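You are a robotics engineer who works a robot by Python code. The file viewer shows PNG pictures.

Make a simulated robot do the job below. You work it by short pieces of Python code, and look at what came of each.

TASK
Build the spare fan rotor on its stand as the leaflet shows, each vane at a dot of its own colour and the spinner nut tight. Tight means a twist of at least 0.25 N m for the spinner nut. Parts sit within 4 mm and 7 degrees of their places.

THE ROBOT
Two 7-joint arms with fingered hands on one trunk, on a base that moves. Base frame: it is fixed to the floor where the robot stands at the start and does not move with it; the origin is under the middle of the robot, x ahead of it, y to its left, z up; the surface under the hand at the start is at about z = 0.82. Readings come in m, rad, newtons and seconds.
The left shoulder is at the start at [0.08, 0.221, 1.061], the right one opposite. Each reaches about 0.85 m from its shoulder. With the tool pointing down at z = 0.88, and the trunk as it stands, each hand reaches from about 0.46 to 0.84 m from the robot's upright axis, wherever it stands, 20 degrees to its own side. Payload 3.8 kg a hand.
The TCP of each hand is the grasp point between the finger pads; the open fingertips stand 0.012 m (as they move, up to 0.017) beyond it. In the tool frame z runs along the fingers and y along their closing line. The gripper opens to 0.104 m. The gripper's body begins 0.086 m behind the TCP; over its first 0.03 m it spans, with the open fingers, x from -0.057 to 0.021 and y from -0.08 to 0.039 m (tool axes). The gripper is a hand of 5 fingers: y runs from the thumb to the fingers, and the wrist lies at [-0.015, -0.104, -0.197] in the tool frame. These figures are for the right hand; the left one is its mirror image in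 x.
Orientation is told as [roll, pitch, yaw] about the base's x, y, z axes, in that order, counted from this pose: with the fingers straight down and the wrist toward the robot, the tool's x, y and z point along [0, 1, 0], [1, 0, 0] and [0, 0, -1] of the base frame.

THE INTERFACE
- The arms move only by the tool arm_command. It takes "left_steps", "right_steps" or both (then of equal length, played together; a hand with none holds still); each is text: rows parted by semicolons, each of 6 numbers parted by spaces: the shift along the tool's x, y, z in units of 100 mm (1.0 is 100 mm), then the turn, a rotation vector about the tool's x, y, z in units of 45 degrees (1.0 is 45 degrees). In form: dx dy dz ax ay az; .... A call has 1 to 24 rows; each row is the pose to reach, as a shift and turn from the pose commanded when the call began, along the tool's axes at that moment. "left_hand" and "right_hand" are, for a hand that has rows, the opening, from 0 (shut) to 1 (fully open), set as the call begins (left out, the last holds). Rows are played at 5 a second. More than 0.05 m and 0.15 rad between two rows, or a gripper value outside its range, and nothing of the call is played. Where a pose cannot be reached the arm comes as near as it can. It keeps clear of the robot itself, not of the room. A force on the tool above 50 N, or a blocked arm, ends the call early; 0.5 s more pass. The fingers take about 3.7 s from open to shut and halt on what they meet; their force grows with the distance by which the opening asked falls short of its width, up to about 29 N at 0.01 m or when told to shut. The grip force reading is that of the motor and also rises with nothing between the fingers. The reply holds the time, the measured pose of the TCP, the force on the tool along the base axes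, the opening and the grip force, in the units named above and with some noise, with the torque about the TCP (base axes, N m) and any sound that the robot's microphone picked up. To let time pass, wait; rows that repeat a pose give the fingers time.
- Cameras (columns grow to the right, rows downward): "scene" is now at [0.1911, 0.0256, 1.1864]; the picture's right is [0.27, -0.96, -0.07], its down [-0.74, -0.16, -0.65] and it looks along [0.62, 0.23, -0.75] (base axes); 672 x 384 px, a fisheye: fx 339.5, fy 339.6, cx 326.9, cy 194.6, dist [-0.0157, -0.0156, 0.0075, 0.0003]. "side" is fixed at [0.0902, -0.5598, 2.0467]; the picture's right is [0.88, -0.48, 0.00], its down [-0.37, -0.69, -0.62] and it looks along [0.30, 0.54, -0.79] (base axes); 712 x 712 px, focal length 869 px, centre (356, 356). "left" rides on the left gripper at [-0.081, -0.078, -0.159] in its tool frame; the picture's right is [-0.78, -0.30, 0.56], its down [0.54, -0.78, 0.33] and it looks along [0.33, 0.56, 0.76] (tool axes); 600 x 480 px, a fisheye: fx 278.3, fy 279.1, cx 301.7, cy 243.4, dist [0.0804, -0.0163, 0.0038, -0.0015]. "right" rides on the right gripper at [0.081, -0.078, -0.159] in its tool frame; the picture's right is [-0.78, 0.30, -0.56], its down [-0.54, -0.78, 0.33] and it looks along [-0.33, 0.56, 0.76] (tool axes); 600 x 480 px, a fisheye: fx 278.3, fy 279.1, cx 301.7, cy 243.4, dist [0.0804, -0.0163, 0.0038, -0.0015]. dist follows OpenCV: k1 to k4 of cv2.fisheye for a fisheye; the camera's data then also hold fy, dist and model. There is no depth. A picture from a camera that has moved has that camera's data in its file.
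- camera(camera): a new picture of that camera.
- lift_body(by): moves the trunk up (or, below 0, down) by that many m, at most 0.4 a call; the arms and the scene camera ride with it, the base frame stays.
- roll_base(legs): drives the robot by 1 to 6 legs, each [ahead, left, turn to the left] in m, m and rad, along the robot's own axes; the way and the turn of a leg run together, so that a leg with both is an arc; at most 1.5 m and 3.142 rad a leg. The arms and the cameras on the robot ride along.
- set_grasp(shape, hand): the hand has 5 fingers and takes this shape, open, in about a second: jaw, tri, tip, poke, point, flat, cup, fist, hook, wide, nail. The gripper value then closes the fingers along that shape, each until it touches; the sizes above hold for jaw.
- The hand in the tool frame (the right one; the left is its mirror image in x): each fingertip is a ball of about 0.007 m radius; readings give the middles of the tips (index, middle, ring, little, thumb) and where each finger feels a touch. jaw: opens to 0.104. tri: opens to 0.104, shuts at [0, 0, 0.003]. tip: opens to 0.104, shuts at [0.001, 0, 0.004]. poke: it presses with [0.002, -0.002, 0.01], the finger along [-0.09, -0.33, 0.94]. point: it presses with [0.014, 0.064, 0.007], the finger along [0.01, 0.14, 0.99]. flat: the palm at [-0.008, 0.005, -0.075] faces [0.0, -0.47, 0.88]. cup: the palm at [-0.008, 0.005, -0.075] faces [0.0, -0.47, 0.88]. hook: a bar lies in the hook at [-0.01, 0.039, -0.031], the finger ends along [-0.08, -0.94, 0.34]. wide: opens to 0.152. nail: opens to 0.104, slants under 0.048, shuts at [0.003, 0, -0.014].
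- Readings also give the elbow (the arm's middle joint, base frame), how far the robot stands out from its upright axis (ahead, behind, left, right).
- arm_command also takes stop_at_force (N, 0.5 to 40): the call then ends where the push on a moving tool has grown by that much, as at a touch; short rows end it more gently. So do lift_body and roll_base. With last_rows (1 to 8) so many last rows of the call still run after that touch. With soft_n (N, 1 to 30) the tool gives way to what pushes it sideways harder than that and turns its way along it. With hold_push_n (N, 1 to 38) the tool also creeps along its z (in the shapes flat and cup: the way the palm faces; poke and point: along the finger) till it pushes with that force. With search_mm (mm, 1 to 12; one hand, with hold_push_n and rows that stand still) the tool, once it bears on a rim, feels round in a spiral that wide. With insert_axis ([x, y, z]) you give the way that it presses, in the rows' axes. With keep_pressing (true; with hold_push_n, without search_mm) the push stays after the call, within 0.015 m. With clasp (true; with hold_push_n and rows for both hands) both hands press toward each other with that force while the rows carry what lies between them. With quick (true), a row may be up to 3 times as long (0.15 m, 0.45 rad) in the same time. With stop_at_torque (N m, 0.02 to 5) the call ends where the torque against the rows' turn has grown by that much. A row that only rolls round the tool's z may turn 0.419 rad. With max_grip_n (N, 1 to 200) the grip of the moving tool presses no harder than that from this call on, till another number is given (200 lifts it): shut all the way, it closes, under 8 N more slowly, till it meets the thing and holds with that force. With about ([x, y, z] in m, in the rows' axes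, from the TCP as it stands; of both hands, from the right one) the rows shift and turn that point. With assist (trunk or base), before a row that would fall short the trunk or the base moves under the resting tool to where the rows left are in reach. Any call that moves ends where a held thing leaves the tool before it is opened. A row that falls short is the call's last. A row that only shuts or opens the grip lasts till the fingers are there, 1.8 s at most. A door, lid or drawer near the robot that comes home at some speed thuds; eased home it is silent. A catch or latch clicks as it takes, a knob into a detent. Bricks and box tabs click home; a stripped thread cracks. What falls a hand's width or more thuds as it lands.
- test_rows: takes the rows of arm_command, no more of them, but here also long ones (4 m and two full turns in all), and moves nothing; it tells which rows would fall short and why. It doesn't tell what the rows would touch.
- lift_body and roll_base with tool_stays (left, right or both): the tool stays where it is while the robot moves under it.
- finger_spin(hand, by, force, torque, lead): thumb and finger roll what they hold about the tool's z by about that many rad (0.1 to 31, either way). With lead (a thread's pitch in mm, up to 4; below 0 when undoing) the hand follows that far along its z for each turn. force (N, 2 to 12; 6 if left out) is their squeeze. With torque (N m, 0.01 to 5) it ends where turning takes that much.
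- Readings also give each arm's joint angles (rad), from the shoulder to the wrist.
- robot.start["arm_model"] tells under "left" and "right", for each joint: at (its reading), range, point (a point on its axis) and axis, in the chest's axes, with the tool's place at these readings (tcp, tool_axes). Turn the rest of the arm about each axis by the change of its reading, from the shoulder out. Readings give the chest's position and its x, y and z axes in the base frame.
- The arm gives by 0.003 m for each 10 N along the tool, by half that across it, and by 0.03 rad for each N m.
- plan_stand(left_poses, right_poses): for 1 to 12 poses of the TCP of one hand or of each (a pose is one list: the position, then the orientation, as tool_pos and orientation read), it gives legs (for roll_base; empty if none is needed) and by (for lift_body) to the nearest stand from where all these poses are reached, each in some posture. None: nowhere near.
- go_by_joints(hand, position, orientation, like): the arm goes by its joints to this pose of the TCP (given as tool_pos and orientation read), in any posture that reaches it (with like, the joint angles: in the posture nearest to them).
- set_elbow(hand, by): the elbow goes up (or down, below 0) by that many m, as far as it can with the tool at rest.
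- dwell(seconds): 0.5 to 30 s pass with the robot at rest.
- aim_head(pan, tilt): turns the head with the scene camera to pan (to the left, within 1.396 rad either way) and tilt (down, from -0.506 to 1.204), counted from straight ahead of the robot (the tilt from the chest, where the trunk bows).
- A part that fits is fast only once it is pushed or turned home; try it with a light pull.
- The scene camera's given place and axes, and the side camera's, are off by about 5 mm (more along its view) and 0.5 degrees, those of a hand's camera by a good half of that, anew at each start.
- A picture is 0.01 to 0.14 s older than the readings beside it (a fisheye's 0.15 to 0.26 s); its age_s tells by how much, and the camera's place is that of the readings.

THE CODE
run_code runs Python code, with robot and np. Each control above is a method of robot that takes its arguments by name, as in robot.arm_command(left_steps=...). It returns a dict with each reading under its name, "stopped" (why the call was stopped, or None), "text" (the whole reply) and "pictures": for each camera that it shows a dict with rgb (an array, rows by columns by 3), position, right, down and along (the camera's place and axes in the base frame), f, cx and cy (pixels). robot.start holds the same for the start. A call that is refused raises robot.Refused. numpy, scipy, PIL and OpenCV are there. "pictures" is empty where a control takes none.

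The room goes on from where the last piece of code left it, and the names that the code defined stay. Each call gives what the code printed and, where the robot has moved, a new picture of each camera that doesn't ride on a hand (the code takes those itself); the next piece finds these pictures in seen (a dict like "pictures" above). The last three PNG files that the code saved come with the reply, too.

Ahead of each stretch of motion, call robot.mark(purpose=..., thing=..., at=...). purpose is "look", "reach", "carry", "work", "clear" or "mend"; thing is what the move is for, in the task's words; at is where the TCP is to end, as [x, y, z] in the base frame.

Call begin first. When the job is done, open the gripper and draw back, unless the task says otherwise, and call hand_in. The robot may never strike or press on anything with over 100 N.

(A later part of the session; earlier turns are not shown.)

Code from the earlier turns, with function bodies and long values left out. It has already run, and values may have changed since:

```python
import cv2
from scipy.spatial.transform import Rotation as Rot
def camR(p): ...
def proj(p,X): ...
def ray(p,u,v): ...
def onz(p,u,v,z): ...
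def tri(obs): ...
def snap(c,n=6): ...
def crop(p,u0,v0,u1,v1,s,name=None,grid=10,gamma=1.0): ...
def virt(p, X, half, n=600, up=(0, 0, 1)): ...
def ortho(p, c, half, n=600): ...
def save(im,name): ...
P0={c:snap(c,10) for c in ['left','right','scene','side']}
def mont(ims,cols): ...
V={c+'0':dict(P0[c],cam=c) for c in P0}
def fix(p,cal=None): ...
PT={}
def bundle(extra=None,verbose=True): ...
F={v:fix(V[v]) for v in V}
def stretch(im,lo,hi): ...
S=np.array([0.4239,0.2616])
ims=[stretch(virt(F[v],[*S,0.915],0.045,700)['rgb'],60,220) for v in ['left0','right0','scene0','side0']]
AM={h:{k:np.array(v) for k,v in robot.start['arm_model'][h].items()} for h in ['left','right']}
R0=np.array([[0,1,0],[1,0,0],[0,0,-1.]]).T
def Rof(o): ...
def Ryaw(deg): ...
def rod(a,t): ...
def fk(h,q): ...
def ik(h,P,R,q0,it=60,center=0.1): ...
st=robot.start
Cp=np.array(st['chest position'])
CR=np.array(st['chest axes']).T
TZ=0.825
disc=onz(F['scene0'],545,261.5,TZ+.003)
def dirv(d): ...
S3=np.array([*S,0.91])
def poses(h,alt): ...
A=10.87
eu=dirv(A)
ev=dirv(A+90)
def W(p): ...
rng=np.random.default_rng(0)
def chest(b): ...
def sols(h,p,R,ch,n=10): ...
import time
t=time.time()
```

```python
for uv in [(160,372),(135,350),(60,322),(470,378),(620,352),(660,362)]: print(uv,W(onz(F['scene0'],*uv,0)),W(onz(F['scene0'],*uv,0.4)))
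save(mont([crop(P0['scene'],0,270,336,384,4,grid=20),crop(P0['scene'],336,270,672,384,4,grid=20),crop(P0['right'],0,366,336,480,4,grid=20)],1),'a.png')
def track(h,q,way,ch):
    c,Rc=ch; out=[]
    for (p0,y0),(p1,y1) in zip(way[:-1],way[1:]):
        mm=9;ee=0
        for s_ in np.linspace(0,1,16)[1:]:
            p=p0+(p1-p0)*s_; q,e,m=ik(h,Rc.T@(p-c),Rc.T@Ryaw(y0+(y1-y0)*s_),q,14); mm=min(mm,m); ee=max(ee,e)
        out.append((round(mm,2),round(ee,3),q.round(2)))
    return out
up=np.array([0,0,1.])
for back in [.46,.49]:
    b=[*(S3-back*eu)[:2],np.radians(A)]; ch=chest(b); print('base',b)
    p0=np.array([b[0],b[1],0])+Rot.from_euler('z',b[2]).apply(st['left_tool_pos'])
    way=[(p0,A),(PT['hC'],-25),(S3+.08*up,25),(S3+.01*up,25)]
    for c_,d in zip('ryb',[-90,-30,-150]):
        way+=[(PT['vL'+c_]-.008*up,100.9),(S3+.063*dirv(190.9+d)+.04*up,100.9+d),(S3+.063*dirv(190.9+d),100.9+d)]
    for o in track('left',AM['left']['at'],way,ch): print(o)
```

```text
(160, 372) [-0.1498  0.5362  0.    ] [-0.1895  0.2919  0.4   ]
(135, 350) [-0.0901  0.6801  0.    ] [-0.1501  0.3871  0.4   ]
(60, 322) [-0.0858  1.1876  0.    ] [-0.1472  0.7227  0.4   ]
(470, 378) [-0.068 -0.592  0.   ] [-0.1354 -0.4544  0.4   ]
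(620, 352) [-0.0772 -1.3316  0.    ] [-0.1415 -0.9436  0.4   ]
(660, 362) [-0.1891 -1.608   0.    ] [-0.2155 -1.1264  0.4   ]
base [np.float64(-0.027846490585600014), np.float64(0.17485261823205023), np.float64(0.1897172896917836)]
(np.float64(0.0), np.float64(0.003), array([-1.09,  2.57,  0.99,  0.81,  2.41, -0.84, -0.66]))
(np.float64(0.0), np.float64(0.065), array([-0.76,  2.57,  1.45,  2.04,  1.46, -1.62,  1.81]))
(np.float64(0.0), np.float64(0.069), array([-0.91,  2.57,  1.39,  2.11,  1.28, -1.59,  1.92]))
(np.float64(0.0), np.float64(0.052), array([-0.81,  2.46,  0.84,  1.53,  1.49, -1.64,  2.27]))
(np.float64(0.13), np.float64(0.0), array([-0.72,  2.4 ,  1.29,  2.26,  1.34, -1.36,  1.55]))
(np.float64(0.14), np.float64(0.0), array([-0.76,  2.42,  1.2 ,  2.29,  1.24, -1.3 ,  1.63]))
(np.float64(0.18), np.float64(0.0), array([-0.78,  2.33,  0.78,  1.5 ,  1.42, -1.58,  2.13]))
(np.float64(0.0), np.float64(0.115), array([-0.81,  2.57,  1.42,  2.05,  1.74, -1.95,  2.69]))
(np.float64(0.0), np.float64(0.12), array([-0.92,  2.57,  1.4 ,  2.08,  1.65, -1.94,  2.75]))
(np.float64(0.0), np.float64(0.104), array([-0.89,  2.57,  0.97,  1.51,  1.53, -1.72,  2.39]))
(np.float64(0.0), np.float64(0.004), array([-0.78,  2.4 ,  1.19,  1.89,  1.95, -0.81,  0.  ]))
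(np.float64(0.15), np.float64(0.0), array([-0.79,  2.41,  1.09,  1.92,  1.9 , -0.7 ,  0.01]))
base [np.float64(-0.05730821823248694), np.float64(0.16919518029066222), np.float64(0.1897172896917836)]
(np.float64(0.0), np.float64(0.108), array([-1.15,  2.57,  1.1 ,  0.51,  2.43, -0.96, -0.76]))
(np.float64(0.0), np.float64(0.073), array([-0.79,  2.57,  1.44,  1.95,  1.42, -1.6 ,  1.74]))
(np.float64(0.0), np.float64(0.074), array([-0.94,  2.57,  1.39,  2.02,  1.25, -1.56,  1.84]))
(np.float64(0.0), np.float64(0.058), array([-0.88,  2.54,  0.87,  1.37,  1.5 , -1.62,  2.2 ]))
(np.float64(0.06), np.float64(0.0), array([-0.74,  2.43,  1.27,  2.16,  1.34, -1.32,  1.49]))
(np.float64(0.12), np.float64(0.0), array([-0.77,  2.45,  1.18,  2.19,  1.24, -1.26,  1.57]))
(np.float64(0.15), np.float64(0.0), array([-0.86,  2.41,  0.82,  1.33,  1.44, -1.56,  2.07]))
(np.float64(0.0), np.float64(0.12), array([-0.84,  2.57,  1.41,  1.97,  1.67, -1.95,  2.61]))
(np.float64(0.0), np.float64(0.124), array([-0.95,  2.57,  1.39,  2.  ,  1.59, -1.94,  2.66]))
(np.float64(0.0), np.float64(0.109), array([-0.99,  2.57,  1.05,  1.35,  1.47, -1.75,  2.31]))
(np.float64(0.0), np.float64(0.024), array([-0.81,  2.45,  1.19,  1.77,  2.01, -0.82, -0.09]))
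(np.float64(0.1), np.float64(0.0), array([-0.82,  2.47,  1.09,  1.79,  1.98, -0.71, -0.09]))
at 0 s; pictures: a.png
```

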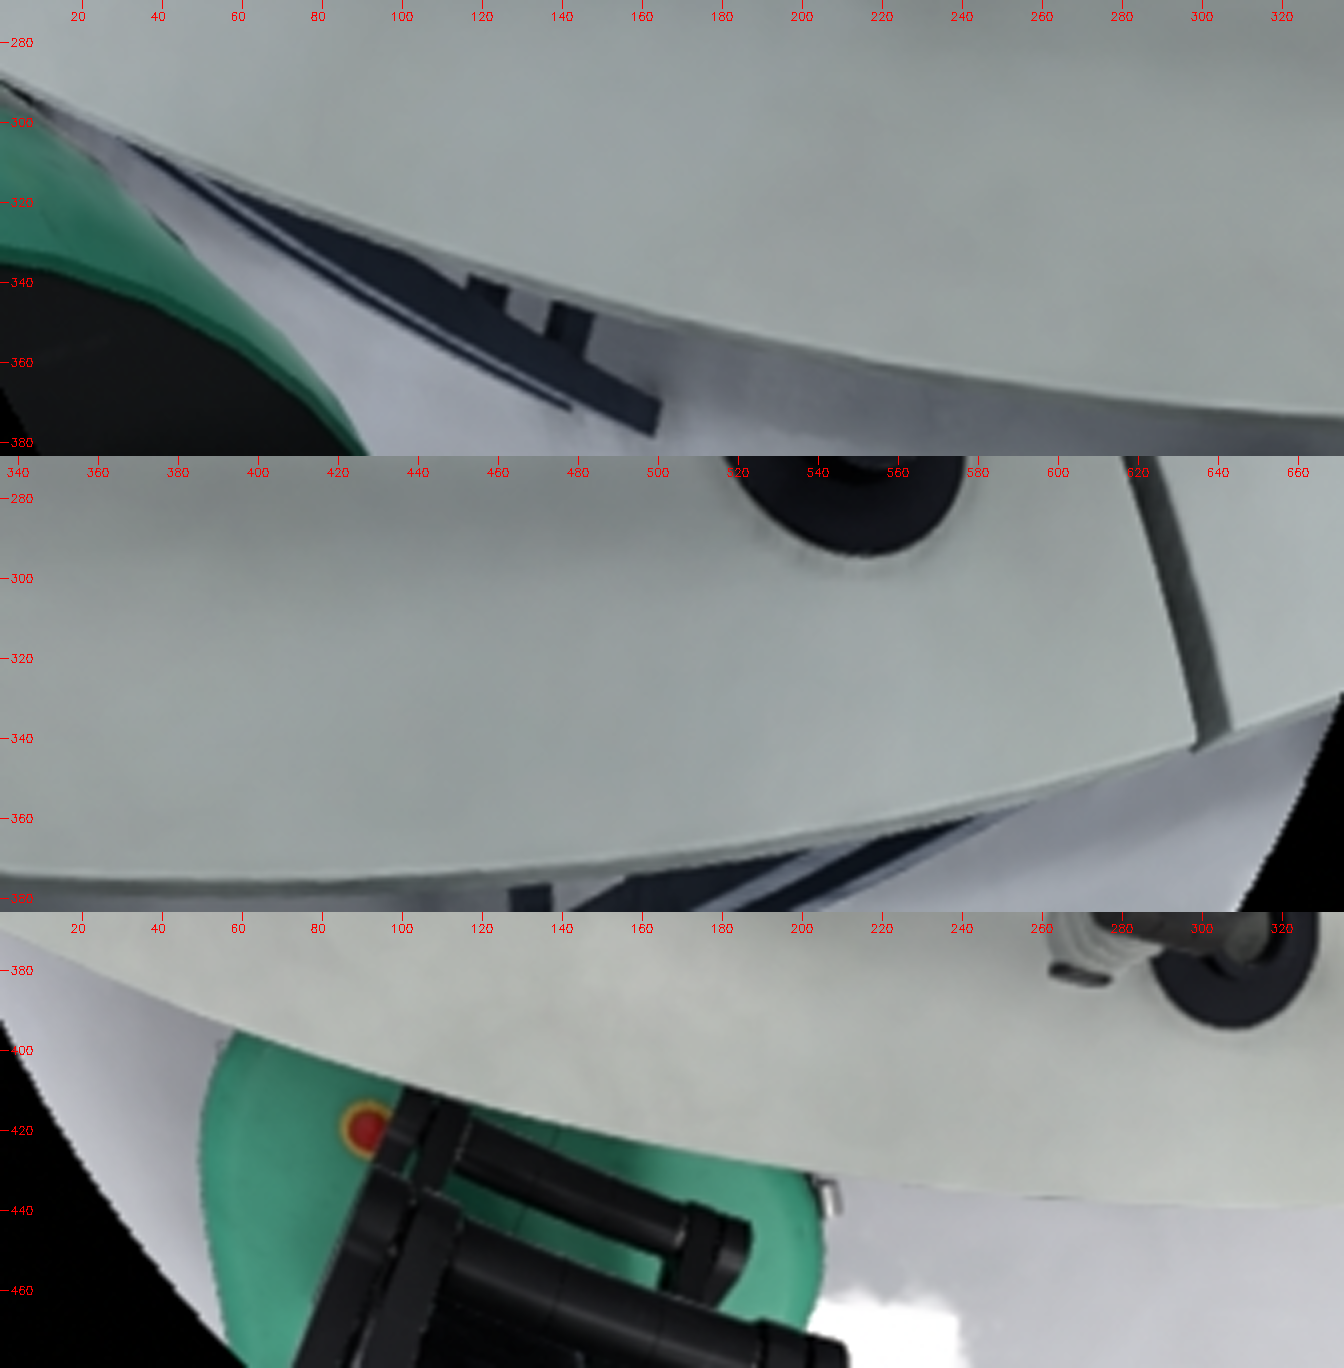

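```python
spin=np.array([0.7633,-0.159,0.837])
for back in [.45,.47]:
    b=[*(S3-back*eu)[:2],np.radians(A)]; ch=chest(b); print('base',b)
    way=[(PT['hC']+.1*up,-25),(PT['hC']+.1*up,-25),(PT['hC'],-25),(S3+.08*up,25),(S3+.01*up,25)]
    for c_,d in zip('ryb',[-90,-30,-150]):
        way+=[(PT['vL'+c_]+.06*up,100.9),(PT['vL'+c_]-.008*up,100.9),(S3+.063*dirv(190.9+d)+.04*up,100.9+d),(S3+.063*dirv(190.9+d),100.9+d)]
    for o in track('left',[1.8,.6,-1.5,1.3,1.5,-1.1,0],way,ch): print(*o)
    p0=np.array([b[0],b[1],0])+Rot.from_euler('z',b[2]).apply(st['right_tool_pos'])
    way=[(p0,A)]
    for c_,d in zip('ryb',[90,150,30]):
        way+=[(PT['vR'+c_]+.06*up,-79.1),(PT['vR'+c_]-.008*up,-79.1),(S3+.063*dirv(190.9+d)+.04*up,-79.1+d),(S3+.063*dirv(190.9+d),-79.1+d)]
    way+=[(disc+.01*up,20),(S3+.07*up,30),(spin+.08*up,0),(spin,0),(S3+.07*up,100),(S3+.03*up,130),(S3+.03*up,-50)]
    print('right')
    for o in track('right',AM['right']['at'],way,ch): print(*o)
```

```text
base [np.float64(-0.01802591470330439), np.float64(0.1767384308791796), np.float64(0.1897172896917836)]
0.79 0.0 [ 1.9   0.63 -1.36  0.83  1.72 -1.22 -0.45]
0.8 0.0 [ 1.73  0.68 -1.38  0.91  1.71 -1.04 -0.47]
0.42 0.0 [ 2.45  0.42 -1.73  2.06  1.5  -1.58  1.84]
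0.39 0.0 [ 2.41  0.38 -1.88  2.13  1.39 -1.46  1.97]
0.23 0.0 [ 2.42  0.73 -2.22  1.56  1.51 -1.78  2.21]
0.23 0.0 [ 2.26  0.76 -2.18  1.58  1.41 -1.71  2.29]
0.22 0.0 [ 2.47  0.73 -1.88  2.29  1.37 -1.34  1.58]
0.19 0.0 [ 2.4   0.72 -1.95  2.32  1.24 -1.3   1.66]
0.19 0.0 [ 2.4   0.89 -2.18  1.52  1.36 -1.77  2.05]
0.24 0.0 [ 2.24  0.92 -2.15  1.55  1.28 -1.69  2.13]
0.26 0.0 [ 2.66  0.19 -1.95  2.03  1.95 -1.68  2.61]
0.31 0.0 [ 2.61  0.15 -2.02  2.06  1.9  -1.6   2.67]
0.24 0.0 [ 2.43  0.53 -2.24  1.53  1.66 -1.77  2.33]
0.24 0.0 [ 2.28  0.56 -2.2   1.56  1.55 -1.71  2.42]
0.33 0.0 [ 2.25  0.79 -1.81  1.93  1.84 -0.89  0.07]
0.55 0.0 [ 2.2   0.79 -1.87  1.96  1.76 -0.81  0.09]
right
0.23 0.0 [ 2.43  0.73 -2.22  1.56 -1.63  1.78 -0.94]
0.23 0.0 [ 2.26  0.76 -2.18  1.58 -1.73  1.72 -0.85]
0.22 0.0 [ 2.47  0.74 -1.88  2.29 -1.78  1.34 -1.56]
0.19 0.0 [ 2.4   0.72 -1.95  2.32 -1.9   1.3  -1.49]
0.19 0.0 [ 2.4   0.89 -2.18  1.52 -1.78  1.77 -1.09]
0.24 0.0 [ 2.24  0.92 -2.15  1.55 -1.86  1.69 -1.01]
0.0 0.015 [ 2.1   0.81 -1.64  1.93 -1.4   0.99 -3.  ]
0.0 0.012 [ 1.83  0.82 -1.44  1.96 -1.58  1.05 -3.  ]
0.19 0.0 [ 2.43  0.54 -2.23  1.53 -1.49  1.77 -0.81]
0.24 0.0 [ 2.28  0.56 -2.2   1.56 -1.6   1.71 -0.73]
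0.29 0.0 [ 2.64  0.2  -1.94  2.03 -1.2   1.7  -0.53]
0.32 0.0 [ 2.58  0.16 -2.    2.06 -1.26  1.63 -0.46]
0.0 0.086 [ 1.91  2.13 -1.72  2.28 -1.65  0.91 -3.  ]
0.0 0.015 [ 1.98  0.63 -1.35  2.17 -1.88  1.53 -1.94]
0.09 0.0 [ 1.9   0.97 -1.53  0.98 -1.73  1.05 -2.92]
0.09 0.0 [ 1.91  0.97 -1.82  0.99 -1.59  0.82 -2.87]
0.0 0.128 [ 1.45  0.48 -0.79  1.87 -1.54  1.61 -3.  ]
0.0 0.293 [ 1.34  0.25 -0.7   1.61 -1.53  1.87 -3.  ]
0.0 0.235 [ 2.58  0.06 -2.02  1.78 -1.23  1.66 -0.64]
base [np.float64(-0.03766706646789564), np.float64(0.17296680558492092), np.float64(0.1897172896917836)]
0.55 0.0 [ 1.92  0.49 -1.35  0.58  1.73 -1.24 -0.57]
0.56 0.0 [ 1.74  0.56 -1.36  0.7   1.73 -1.07 -0.57]
0.42 0.0 [ 2.4   0.42 -1.72  2.    1.46 -1.58  1.79]
0.45 0.0 [ 2.38  0.38 -1.89  2.07  1.37 -1.45  1.92]
0.25 0.0 [ 2.38  0.68 -2.2   1.45  1.5  -1.76  2.16]
0.25 0.0 [ 2.23  0.7  -2.17  1.48  1.41 -1.7   2.24]
0.29 0.0 [ 2.47  0.72 -1.91  2.23  1.36 -1.3   1.54]
0.25 0.0 [ 2.41  0.7  -1.97  2.26  1.25 -1.27  1.62]
0.26 0.0 [ 2.36  0.83 -2.17  1.42  1.37 -1.74  2.01]
0.27 0.0 [ 2.21  0.85 -2.14  1.44  1.3  -1.67  2.09]
0.27 0.0 [ 2.64  0.19 -1.98  1.98  1.92 -1.67  2.56]
0.33 0.0 [ 2.59  0.15 -2.04  2.01  1.88 -1.6   2.62]
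0.25 0.0 [ 2.39  0.49 -2.22  1.43  1.64 -1.76  2.28]
0.25 0.0 [ 2.24  0.52 -2.19  1.45  1.54 -1.71  2.36]
0.34 0.0 [ 2.22  0.76 -1.8   1.85  1.86 -0.9   0.01]
0.64 0.0 [ 2.17  0.76 -1.85  1.88  1.79 -0.83  0.03]
right
0.24 0.0 [ 2.39  0.68 -2.21  1.45 -1.64  1.76 -0.98]
0.25 0.0 [ 2.23  0.7  -2.17  1.48 -1.73  1.7  -0.9 ]
0.28 0.0 [ 2.47  0.72 -1.91  2.23 -1.78  1.3  -1.6 ]
0.25 0.0 [ 2.41  0.7  -1.97  2.26 -1.9   1.27 -1.53]
0.26 0.0 [ 2.36  0.83 -2.17  1.42 -1.77  1.74 -1.13]
0.27 0.0 [ 2.21  0.85 -2.14  1.44 -1.84  1.67 -1.05]
0.0 0.029 [ 2.03  0.77 -1.57  1.85 -1.41  1.02 -3.  ]
0.0 0.026 [ 1.79  0.78 -1.41  1.88 -1.58  1.07 -3.  ]
0.13 0.0 [ 2.39  0.5  -2.22  1.43 -1.5   1.77 -0.86]
0.25 0.0 [ 2.24  0.52 -2.19  1.45 -1.6   1.71 -0.78]
0.3 0.0 [ 2.63  0.2  -1.97  1.98 -1.23  1.68 -0.58]
0.33 0.0 [ 2.57  0.16 -2.03  2.01 -1.28  1.62 -0.51]
0.0 0.048 [ 2.01  2.06 -1.79  2.23 -1.68  0.94 -3.  ]
0.0 0.003 [ 2.03  0.63 -1.41  2.11 -1.87  1.46 -1.97]
0.01 0.0 [ 1.93  0.86 -1.59  0.81 -1.66  1.02 -2.99]
0.02 0.0 [ 1.84  0.87 -1.73  0.82 -1.57  0.84 -2.96]
0.0 0.145 [ 1.47  0.46 -0.81  1.78 -1.55  1.61 -3.  ]
0.0 0.312 [ 1.39  0.23 -0.72  1.51 -1.53  1.86 -3.  ]
0.0 0.252 [ 2.56  0.05 -2.04  1.72 -1.25  1.65 -0.69]
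at 0 s; pictures: none, as the robot has not moved
```

```python
st=robot.start
def rd(r,hs=('left','right'),full=False):
    global st; st=r
    if full: print(r['text']); return r
    print('t',r['t'],'stopped:',r['stopped'])
    known=set(robot.start.keys())
    for k in r:
        if k not in known: print('  ',k,':',r[k])
    for h in hs: print(h,np.array(r[h+'_tool_pos']),np.degrees(r[h+'_orientation']).round(1),'F',r[h+'_force'],'T',r[h+'_ft_torque'],'open',r[h+'_opening'],r[h+'_finger_force'],'q',np.round(r[h+'_joint angles'],2))
    return r
def L(x): return [float(a) for a in x]
b0=np.array(st['robot x, y, heading']); tgt=(S3-.455*eu)[:2]; th=np.radians(A)-b0[2]
Vm=np.array([[np.sin(th),-(1-np.cos(th))],[1-np.cos(th),np.sin(th)]])/th
leg=np.linalg.solve(Vm,Rot.from_euler('z',-b0[2]).as_matrix()[:2,:2]@(tgt-b0[:2])); print(tgt,leg,th)
robot.mark(purpose='reach',thing='hub',at=L(PT['hC']))
rd(robot.roll_base(legs=[L([*leg,th])]))
rd(robot.aim_head(pan=0.0,tilt=0.55),full=True)
print(robot.camera(camera='left').keys())
```

```text
[-0.0229  0.1758] [-0.0025  0.1765] 0.1877172896917836
t 1.8 stopped: None
left [0.2183 0.6657 1.1427] [ 0.   0.1 10.8] F [-0.5, -0.8, -0.1] T [0.03, 0.02, 0.0] open 0.1039 0.1 q [-0.21  1.43  1.56  1.99  1.7  -2.01  0.3 ]
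right [0.3925 0.3038 1.1275] [ 0.1  0.1 10.9] F [0.4, -0.6, -0.3] T [0.03, -0.01, -0.02] open 0.1036 0.1 q [ 2.2   0.22 -1.12  1.76 -1.77  1.99 -1.71]
t: 3.0
left_tool_pos: [0.2169, 0.6676, 1.1406]
left_orientation: [-0.001, 0.002, 0.188]
left_force: [0.2, 0.4, -0.4]
left_ft_torque: [0.01, -0.03, 0.01]
left_opening: 0.1039
left_finger_force: 0.0
left_shape: jaw
left_fingertips: [[-0.0056, 0.0576, 0.0035], [0.0113, 0.0592, 0.0039], [0.028, 0.0601, 0.0002], [0.0428, 0.0566, -0.0194], [-0.0001, -0.0588, 0.0019]]
left_joint angles: [-0.213, 1.429, 1.564, 1.988, 1.703, -2.011, 0.305]
left_elbow: [-0.0412, 0.6973, 1.0473]
right_tool_pos: [0.3913, 0.3069, 1.1277]
right_orientation: [0.0, 0.002, 0.191]
right_force: [-0.2, 0.4, -0.4]
right_ft_torque: [-0.01, -0.01, -0.02]
right_opening: 0.1036
right_finger_force: 0.1
right_shape: jaw
right_fingertips: [[0.0058, 0.0576, 0.0037], [-0.0113, 0.0593, 0.0049], [-0.0278, 0.0586, 0.0005], [-0.0434, 0.0565, -0.0184], [0.0, -0.0585, 0.0025]]
right_joint angles: [2.201, 0.222, -1.124, 1.758, -1.77, 1.99, -1.707]
right_elbow: [0.368, -0.0127, 1.1835]
trunk travel left (down, up): [-0.149, 0.307]
robot x, y, heading: [-0.0148, 0.1733, 0.191]
stands out: [0.504, 0.34, 0.573, 0.348]
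chest position: [0.0213, 0.1828, 1.0716]
chest axes: [[0.9522, 0.183, -0.2445], [-0.1887, 0.982, -0.0001], [0.2401, 0.0463, 0.9697]]
head pan, tilt: [-0.002, 0.548]
dict_keys(['stopped', 'text', 'taken', 'pictures'])
at 3 s; pictures: scene, side
```

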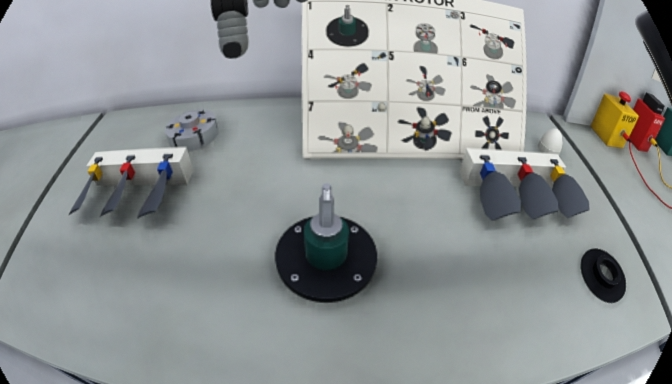

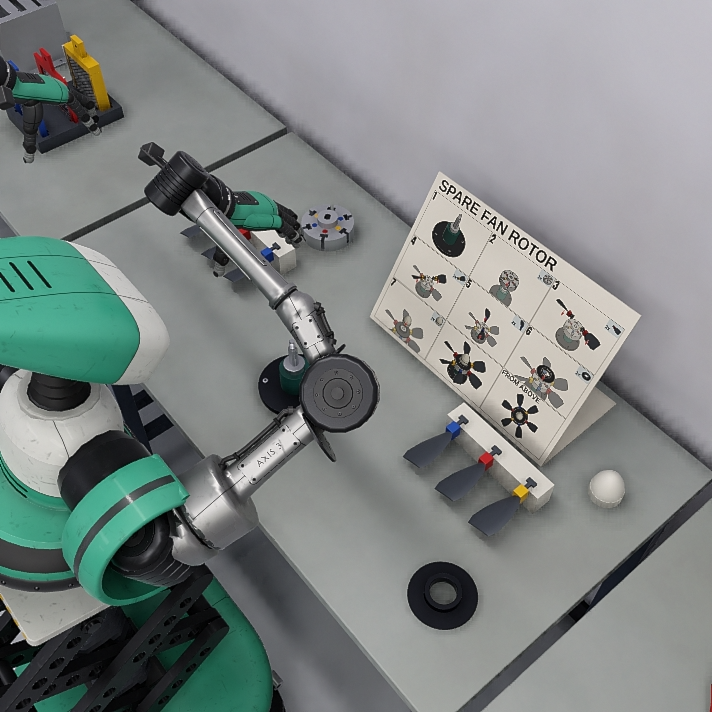

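```python
for i in range(4):
    r=robot.camera(camera='left'); p=r['pictures']['left']; print(p['position'],p['right'],p['along'],r['taken'])
print(r['text'])
def view(c,tag,n=8):
    V[c+tag]=dict(snap(c,n),cam=c); return fix(V[c+tag])
def overlay(p,pts,s=2):
    im=cv2.resize(p['rgb'],None,fx=s,fy=s,interpolation=cv2.INTER_CUBIC)
    for n,X in pts.items():
        u,v=(proj(p,X)+.5)*s-.5
        if 0<u<im.shape[1] and 0<v<im.shape[0]: cv2.circle(im,(int(u*8),int(v*8)),10,(0,255,0),-1,cv2.LINE_AA,3)
    return im
for c,n in zip(['left','right','scene'],'abc'):
    p=view(c,'1'); save(overlay(p,PT),n+'.png')
view('side','1');
```

```text
[0.156  0.5738 1.3021] [-0.146  -0.8174 -0.5572] [ 0.4834  0.4325 -0.7611] 
[0.156  0.5738 1.3021] [-0.146  -0.8174 -0.5572] [ 0.4834  0.4325 -0.7611] 
[0.156  0.5738 1.3021] [-0.146  -0.8174 -0.5572] [ 0.4834  0.4325 -0.7611] 
[0.156  0.5738 1.3021] [-0.146  -0.8174 -0.5572] [ 0.4834  0.4325 -0.7611] 
taken
at 3 s; pictures: a.png, b.png, c.png
```

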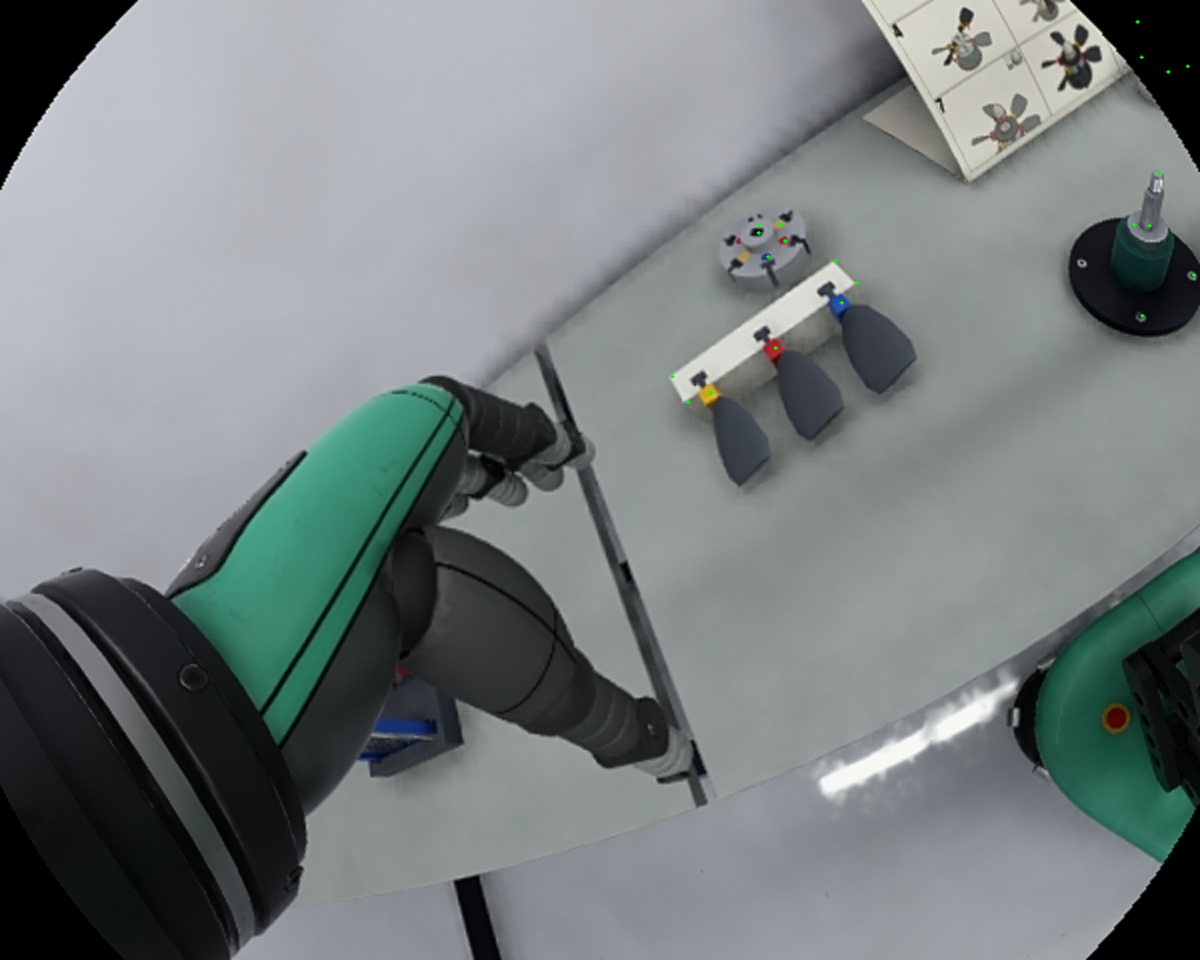

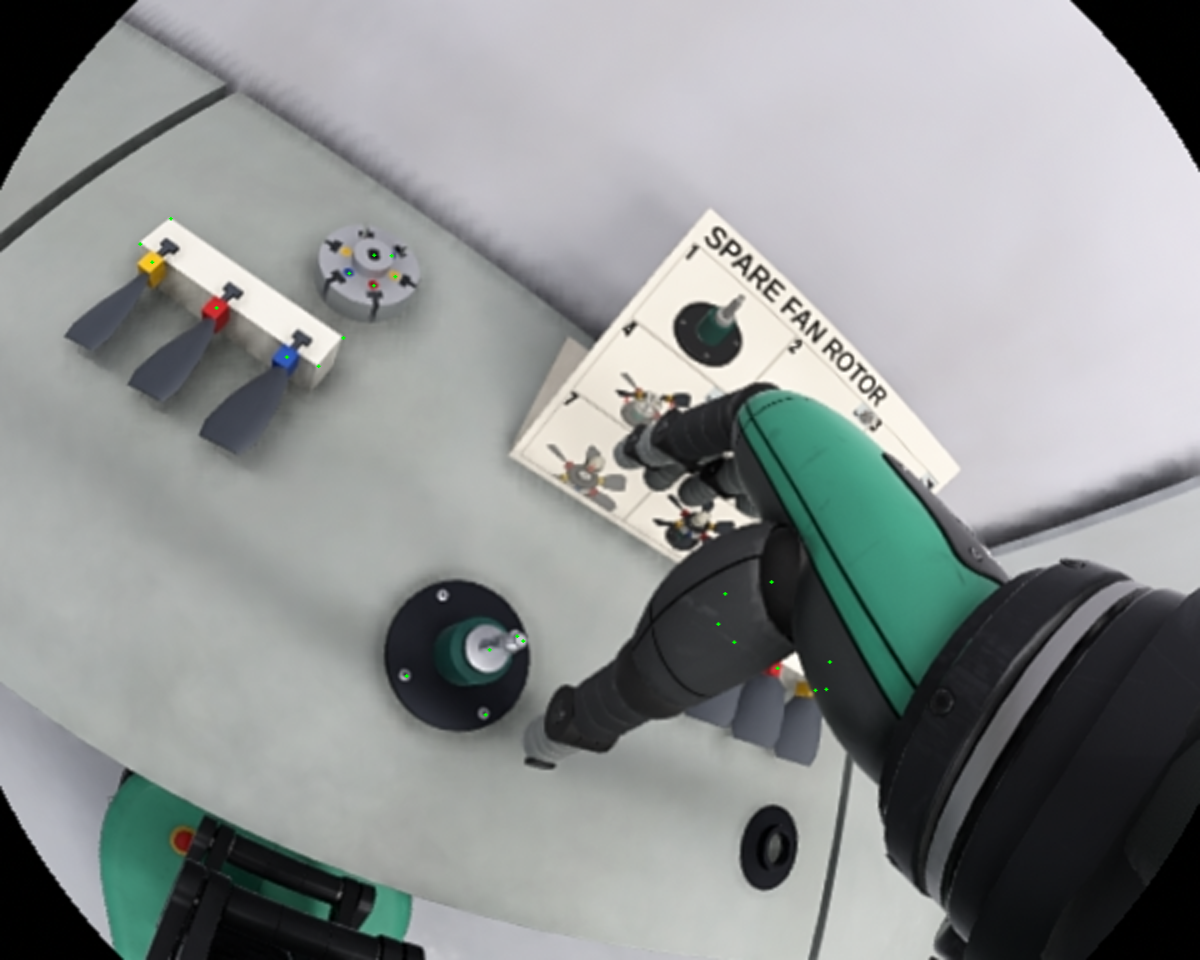

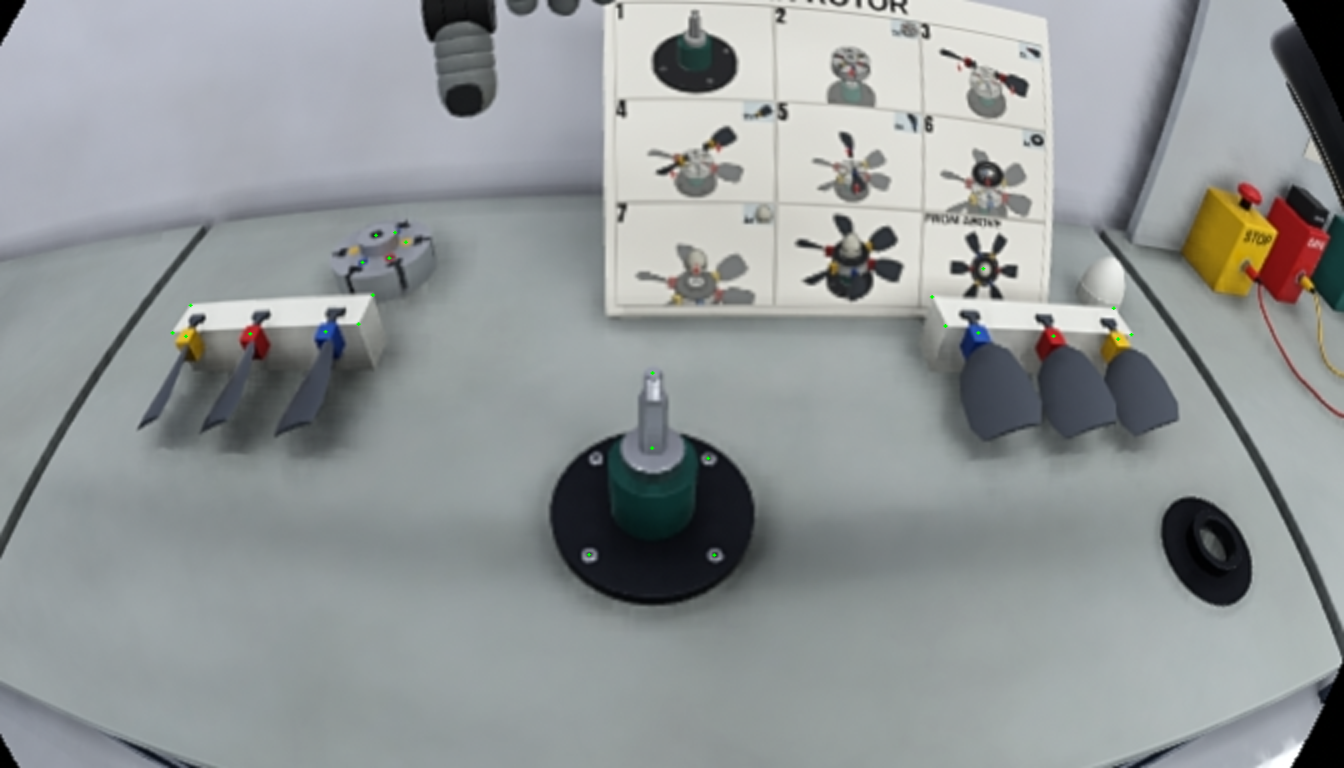

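```python
MT={'left':np.array([-.081,-.078,-.159]),'right':np.array([.081,-.078,-.159])}
Mr=np.array([[-.7756,.2974,-.5568],[-.536,-.7762,.3319],[-.3336,.5559,.7614]]); u_,_,vt_=np.linalg.svd(Mr); Mr=u_@vt_
Ml=Mr*np.array([-1,1,1]); Ml[0]*=-1
MR={'left':Ml,'right':Mr}
def toolof(p,h):
    R=camR(p).T@MR[h]; return p['position']-R@MT[h],R
def pose(h): return toolof(robot.camera(camera=h)['pictures'][h],h)
def eul(R): return np.degrees(Rot.from_matrix(R@R0.T).as_euler('xyz'))
for h in MT: p,R=pose(h); print(h,p,eul(R),toolof(P0[h],h)[0])
def chnow(): return np.array(st['chest position']),np.array(st['chest axes']).T
def jpath(h,p,yaw,seed):
    c,Rc=chnow(); q1,e,m=ik(h,Rc.T@(p-c),Rc.T@Ryaw(yaw),seed); print('target',q1,e,m)
    q0=np.array(st[h+'_joint angles'])
    for s_ in np.linspace(0,1,9):
        t,R,ax,pt=fk(h,q0+(q1-q0)*s_); print(round(s_,2),'tcp',W(c+Rc@t),'cam',W(c+Rc@(t+R@MT[h])),'elb',W(c+Rc@pt[3]),'wr',W(c+Rc@pt[5]))
    return q1
def Wi(u,v,z): return np.array([*(S3+u*eu+v*ev)[:2],z])
pR=Wi(.09,-.33,1.0); qR=jpath('right',pR,-79.1,[2.4,.73,-2.2,1.56,1.5,-1.78,2.2])
pLh=PT['hC']+[-.015,0,.10]; qL=jpath('left',pLh,-20,[1.8,.63,-1.3,.83,1.72,-1.22,-.45])
```

```text
left [0.2174 0.6681 1.1432] [ 0.0203 -0.0201 10.8448] [0.3254 0.4376 1.1411]
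right [0.3894 0.3073 1.1279] [ 0.0239 -0.0191 10.8049] [0.4255 0.052  1.1286]
target [ 2.5819  0.7776 -2.2013  1.6414  1.5645 -1.8972  2.1759] 2.517698709127403e-16 0.10989179829000562
0.0 tcp [-0.0239  0.0493  1.1295] cam [-0.102   0.1304  1.2884] elb [-0.1068 -0.2609  1.1827] wr [-0.1284  0.0344  1.3267]
0.12 tcp [-0.066   0.1364  1.1162] cam [-0.0602  0.127   1.3106] elb [-0.114  -0.2796  1.1905] wr [-0.0982  0.0273  1.3088]
0.25 tcp [-0.0816  0.1969  1.167 ] cam [0.0099 0.0862 1.2985] elb [-0.1224 -0.2986  1.1972] wr [-0.0664  0.0119  1.2917]
0.38 tcp [-0.0193  0.209   1.2432] cam [0.0562 0.0296 1.2377] elb [-0.1321 -0.3177  1.2026] wr [-0.0345 -0.0118  1.2757]
0.5 tcp [0.1022 0.1526 1.2806] cam [ 0.0499 -0.004   1.1773] elb [-0.1431 -0.3368  1.2066] wr [-0.0043 -0.0431  1.2604]
0.62 tcp [0.2148 0.0337 1.2476] cam [ 0.0406 -0.0073  1.1709] elb [-0.1552 -0.3558  1.2089] wr [ 0.023  -0.0813  1.2456]
0.75 tcp [ 0.2578 -0.1132  1.16  ] cam [ 0.0858 -0.0313  1.2004] elb [-0.1683 -0.3746  1.2095] wr [ 0.0459 -0.1253  1.2306]
0.88 tcp [ 0.2094 -0.2449  1.0608] cam [ 0.1556 -0.1219  1.2019] elb [-0.1824 -0.3929  1.2082] wr [ 0.0634 -0.1739  1.2147]
1.0 tcp [ 0.09   -0.3299  1.    ] cam [ 0.1709 -0.2519  1.159 ] elb [-0.1973 -0.4105  1.205 ] wr [ 0.075  -0.2255  1.1972]
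target [ 1.8749  0.706  -1.3334  0.9738  1.6305 -1.2009 -0.2922] 1.2614651976882525e-16 0.8062602444537597
0.0 tcp [-0.1269  0.4371  1.1432] cam [-0.2049  0.3561  1.3021] elb [-0.3769  0.5127  1.0513] wr [-0.2313  0.452   1.3404]
0.12 tcp [-0.0897  0.4605  1.1095] cam [-0.1707  0.4133  1.2802] elb [-0.3693  0.51    1.0205] wr [-0.1943  0.5155  1.2994]
0.25 tcp [-0.0412  0.4659  1.0682] cam [-0.1256  0.4528  1.2432] elb [-0.3477  0.5034  0.9919] wr [-0.1436  0.5579  1.2445]
0.38 tcp [0.0169 0.4475 1.0268] cam [-0.0688  0.4636  1.201 ] elb [-0.3137  0.4924  0.9712] wr [-0.0784  0.5691  1.1885]
0.5 tcp [0.0784 0.4057 0.992 ] cam [-0.0057  0.4417  1.1639] elb [-0.2713  0.477   0.9634] wr [-0.0051  0.5466  1.1444]
0.62 tcp [0.1356 0.3499 0.9669] cam [0.0537 0.3926 1.1383] elb [-0.2262  0.4576  0.9712] wr [0.0651 0.497  1.1199]
0.75 tcp [0.1841 0.2961 0.9512] cam [0.101  0.3301 1.1241] elb [-0.1843  0.4352  0.9953] wr [0.1221 0.4343 1.1159]
0.88 tcp [0.226  0.2636 0.947 ] cam [0.1342 0.2728 1.1185] elb [-0.1514  0.4113  1.0337] wr [0.1615 0.3753 1.1298]
1.0 tcp [0.2657 0.2679 0.9637] cam [0.1572 0.2384 1.1227] elb [-0.1318  0.3872  1.0829] wr [0.1837 0.3343 1.1609]
at 3 s; pictures: none, as the robot has not moved
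```

```python
pR=Wi(.04,-.33,1.0); qR=jpath('right',pR,-60,[2.3,.73,-2.0,1.7,1.5,-1.7,2.0])
robot.mark(purpose='reach',thing='red vane',at=L(pR))
r=robot.set_grasp(shape='tip',hand='right'); print(r['right_fingertips'])
rd(robot.go_by_joints(hand='right',position=L(pR),orientation=[0,0,float(np.radians(-60))],like=L(qR)),['right'])
print(pose('right')[0],pR)
view('right','2'); view('side','2'); view('scene','2')
pLh=PT['hC']+[-.015,0,.10]; c,Rc=chnow(); qL=ik('left',Rc.T@(pLh-c),Rc.T@Ryaw(-28),qL)[0]
robot.mark(purpose='reach',thing='hub',at=L(PT['hC']))
r=robot.set_grasp(shape='tri',hand='left'); print(r['left_fingertips'])
rd(robot.go_by_joints(hand='left',position=L(pLh),orientation=[0,0,float(np.radians(-28))],like=L(qL)),full=True)
p,R=pose('left'); print(p,eul(R),pLh)
save(overlay(view('left','2'),PT),'a.png'); save(overlay(fix(V['right2']),PT),'b.png')
```

```text
target [ 2.6312  1.0495 -2.0968  1.992   1.4083 -1.8986  1.972 ] 3.747049452714886e-15 0.10851601153609969
0.0 tcp [-0.0239  0.0493  1.1295] cam [-0.102   0.1304  1.2884] elb [-0.1068 -0.2609  1.1827] wr [-0.1284  0.0344  1.3267]
0.12 tcp [-0.0679  0.1267  1.1204] cam [-0.0718  0.1178  1.3149] elb [-0.1169 -0.2895  1.1916] wr [-0.1071  0.0171  1.3114]
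0.25 tcp [-0.0951  0.1783  1.1717] cam [-0.0136  0.0711  1.3123] elb [-0.1296 -0.3178  1.1982] wr [-0.0848 -0.0068  1.2969]
0.38 tcp [-0.0539  0.1847  1.2532] cam [0.0304 0.0094 1.2611] elb [-0.1449 -0.3455  1.2022] wr [-0.0633 -0.0368  1.2828]
0.5 tcp [0.049  0.1284 1.3034] cam [ 0.0252 -0.0332  1.1974] elb [-0.1624 -0.3723  1.2033] wr [-0.044  -0.072   1.2687]
0.62 tcp [0.1549 0.0142 1.2815] cam [ 0.0015 -0.0441  1.1766] elb [-0.1816 -0.3978  1.2012] wr [-0.0283 -0.1112  1.2539]
0.75 tcp [ 0.2007 -0.1253  1.1933] cam [ 0.0173 -0.0601  1.1976] elb [-0.2023 -0.4217  1.1956] wr [-0.0168 -0.1529  1.2375]
0.88 tcp [ 0.1576 -0.249   1.0811] cam [ 0.0687 -0.1254  1.2025] elb [-0.2238 -0.4436  1.1864] wr [-0.0102 -0.1951  1.2188]
1.0 tcp [ 0.04 -0.33  1.  ] cam [ 0.0909 -0.2297  1.159 ] elb [-0.2457 -0.4632  1.1736] wr [-0.0084 -0.2362  1.1972]
[[-0.0004, 0.058, 0.0025], [-0.0092, -0.0024, -0.0434], [-0.0251, -0.0073, -0.0526], [-0.0361, -0.0086, -0.0547], [0.0, -0.0585, 0.0025]]
t 9.2 stopped: None
right [ 0.5266 -0.0551  1.0003] [  0.1   0.1 -60. ] F [-0.6, 0.6, -0.1] T [0.03, -0.01, 0.02] open 0.0976 0.0 q [ 2.64  1.05 -2.1   1.99  1.41 -1.9   1.97]
[ 0.5254 -0.0551  0.9995] [ 0.5254 -0.0549  1.    ]
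[[-0.0072, 0.058, 0.003], [0.0087, 0.0589, 0.0039], [0.0253, -0.0068, -0.052], [0.0372, -0.0092, -0.0572], [-0.0001, -0.0588, 0.0019]]
t: 29.2
left_tool_pos: [0.6344, 0.5745, 0.9633]
left_orientation: [0.0, 0.001, -0.487]
left_force: [-1.0, 1.2, 0.9]
left_ft_torque: [0.01, -0.02, -0.01]
left_opening: 0.1023
left_finger_force: 0.0
left_shape: tri
left_fingertips: [[-0.0072, 0.058, 0.003], [0.0087, 0.0589, 0.0039], [0.0251, -0.0077, -0.0552], [0.0364, -0.009, -0.0624], [-0.0002, -0.0606, 0.0018]]
left_joint angles: [1.841, 0.651, -1.223, 0.867, 1.644, -1.281, -0.49]
left_elbow: [0.2339, 0.6064, 1.0733]
right_tool_pos: [0.5268, -0.055, 1.0005]
right_orientation: [0.001, 0.0, -1.047]
right_force: [-0.1, -0.6, -0.2]
right_ft_torque: [0.01, -0.02, 0.01]
right_opening: 0.0976
right_finger_force: 0.0
right_shape: tip
right_fingertips: [[-0.0004, 0.058, 0.0025], [-0.0087, -0.0024, -0.0468], [-0.0255, -0.0069, -0.0558], [-0.0369, -0.0089, -0.0617], [-0.0003, -0.0603, 0.0029]]
right_joint angles: [2.641, 1.051, -2.098, 1.991, 1.412, -1.899, 1.967]
right_elbow: [0.2676, -0.2386, 1.1695]
trunk travel left (down, up): [-0.149, 0.307]
robot x, y, heading: [-0.0148, 0.1733, 0.191]
stands out: [0.789, 0.34, 0.441, 0.537]
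chest position: [0.0221, 0.1833, 1.0701]
chest axes: [[0.9518, 0.1829, -0.2462], [-0.1887, 0.982, 0.0], [0.2418, 0.0465, 0.9692]]
head pan, tilt: [-0.002, 0.548]
[0.6352 0.5743 0.9638] [  0.0192   0.024  -27.7771] [0.6343 0.5748 0.9637]
at 34 s; pictures: scene, side, a.png, b.png
```

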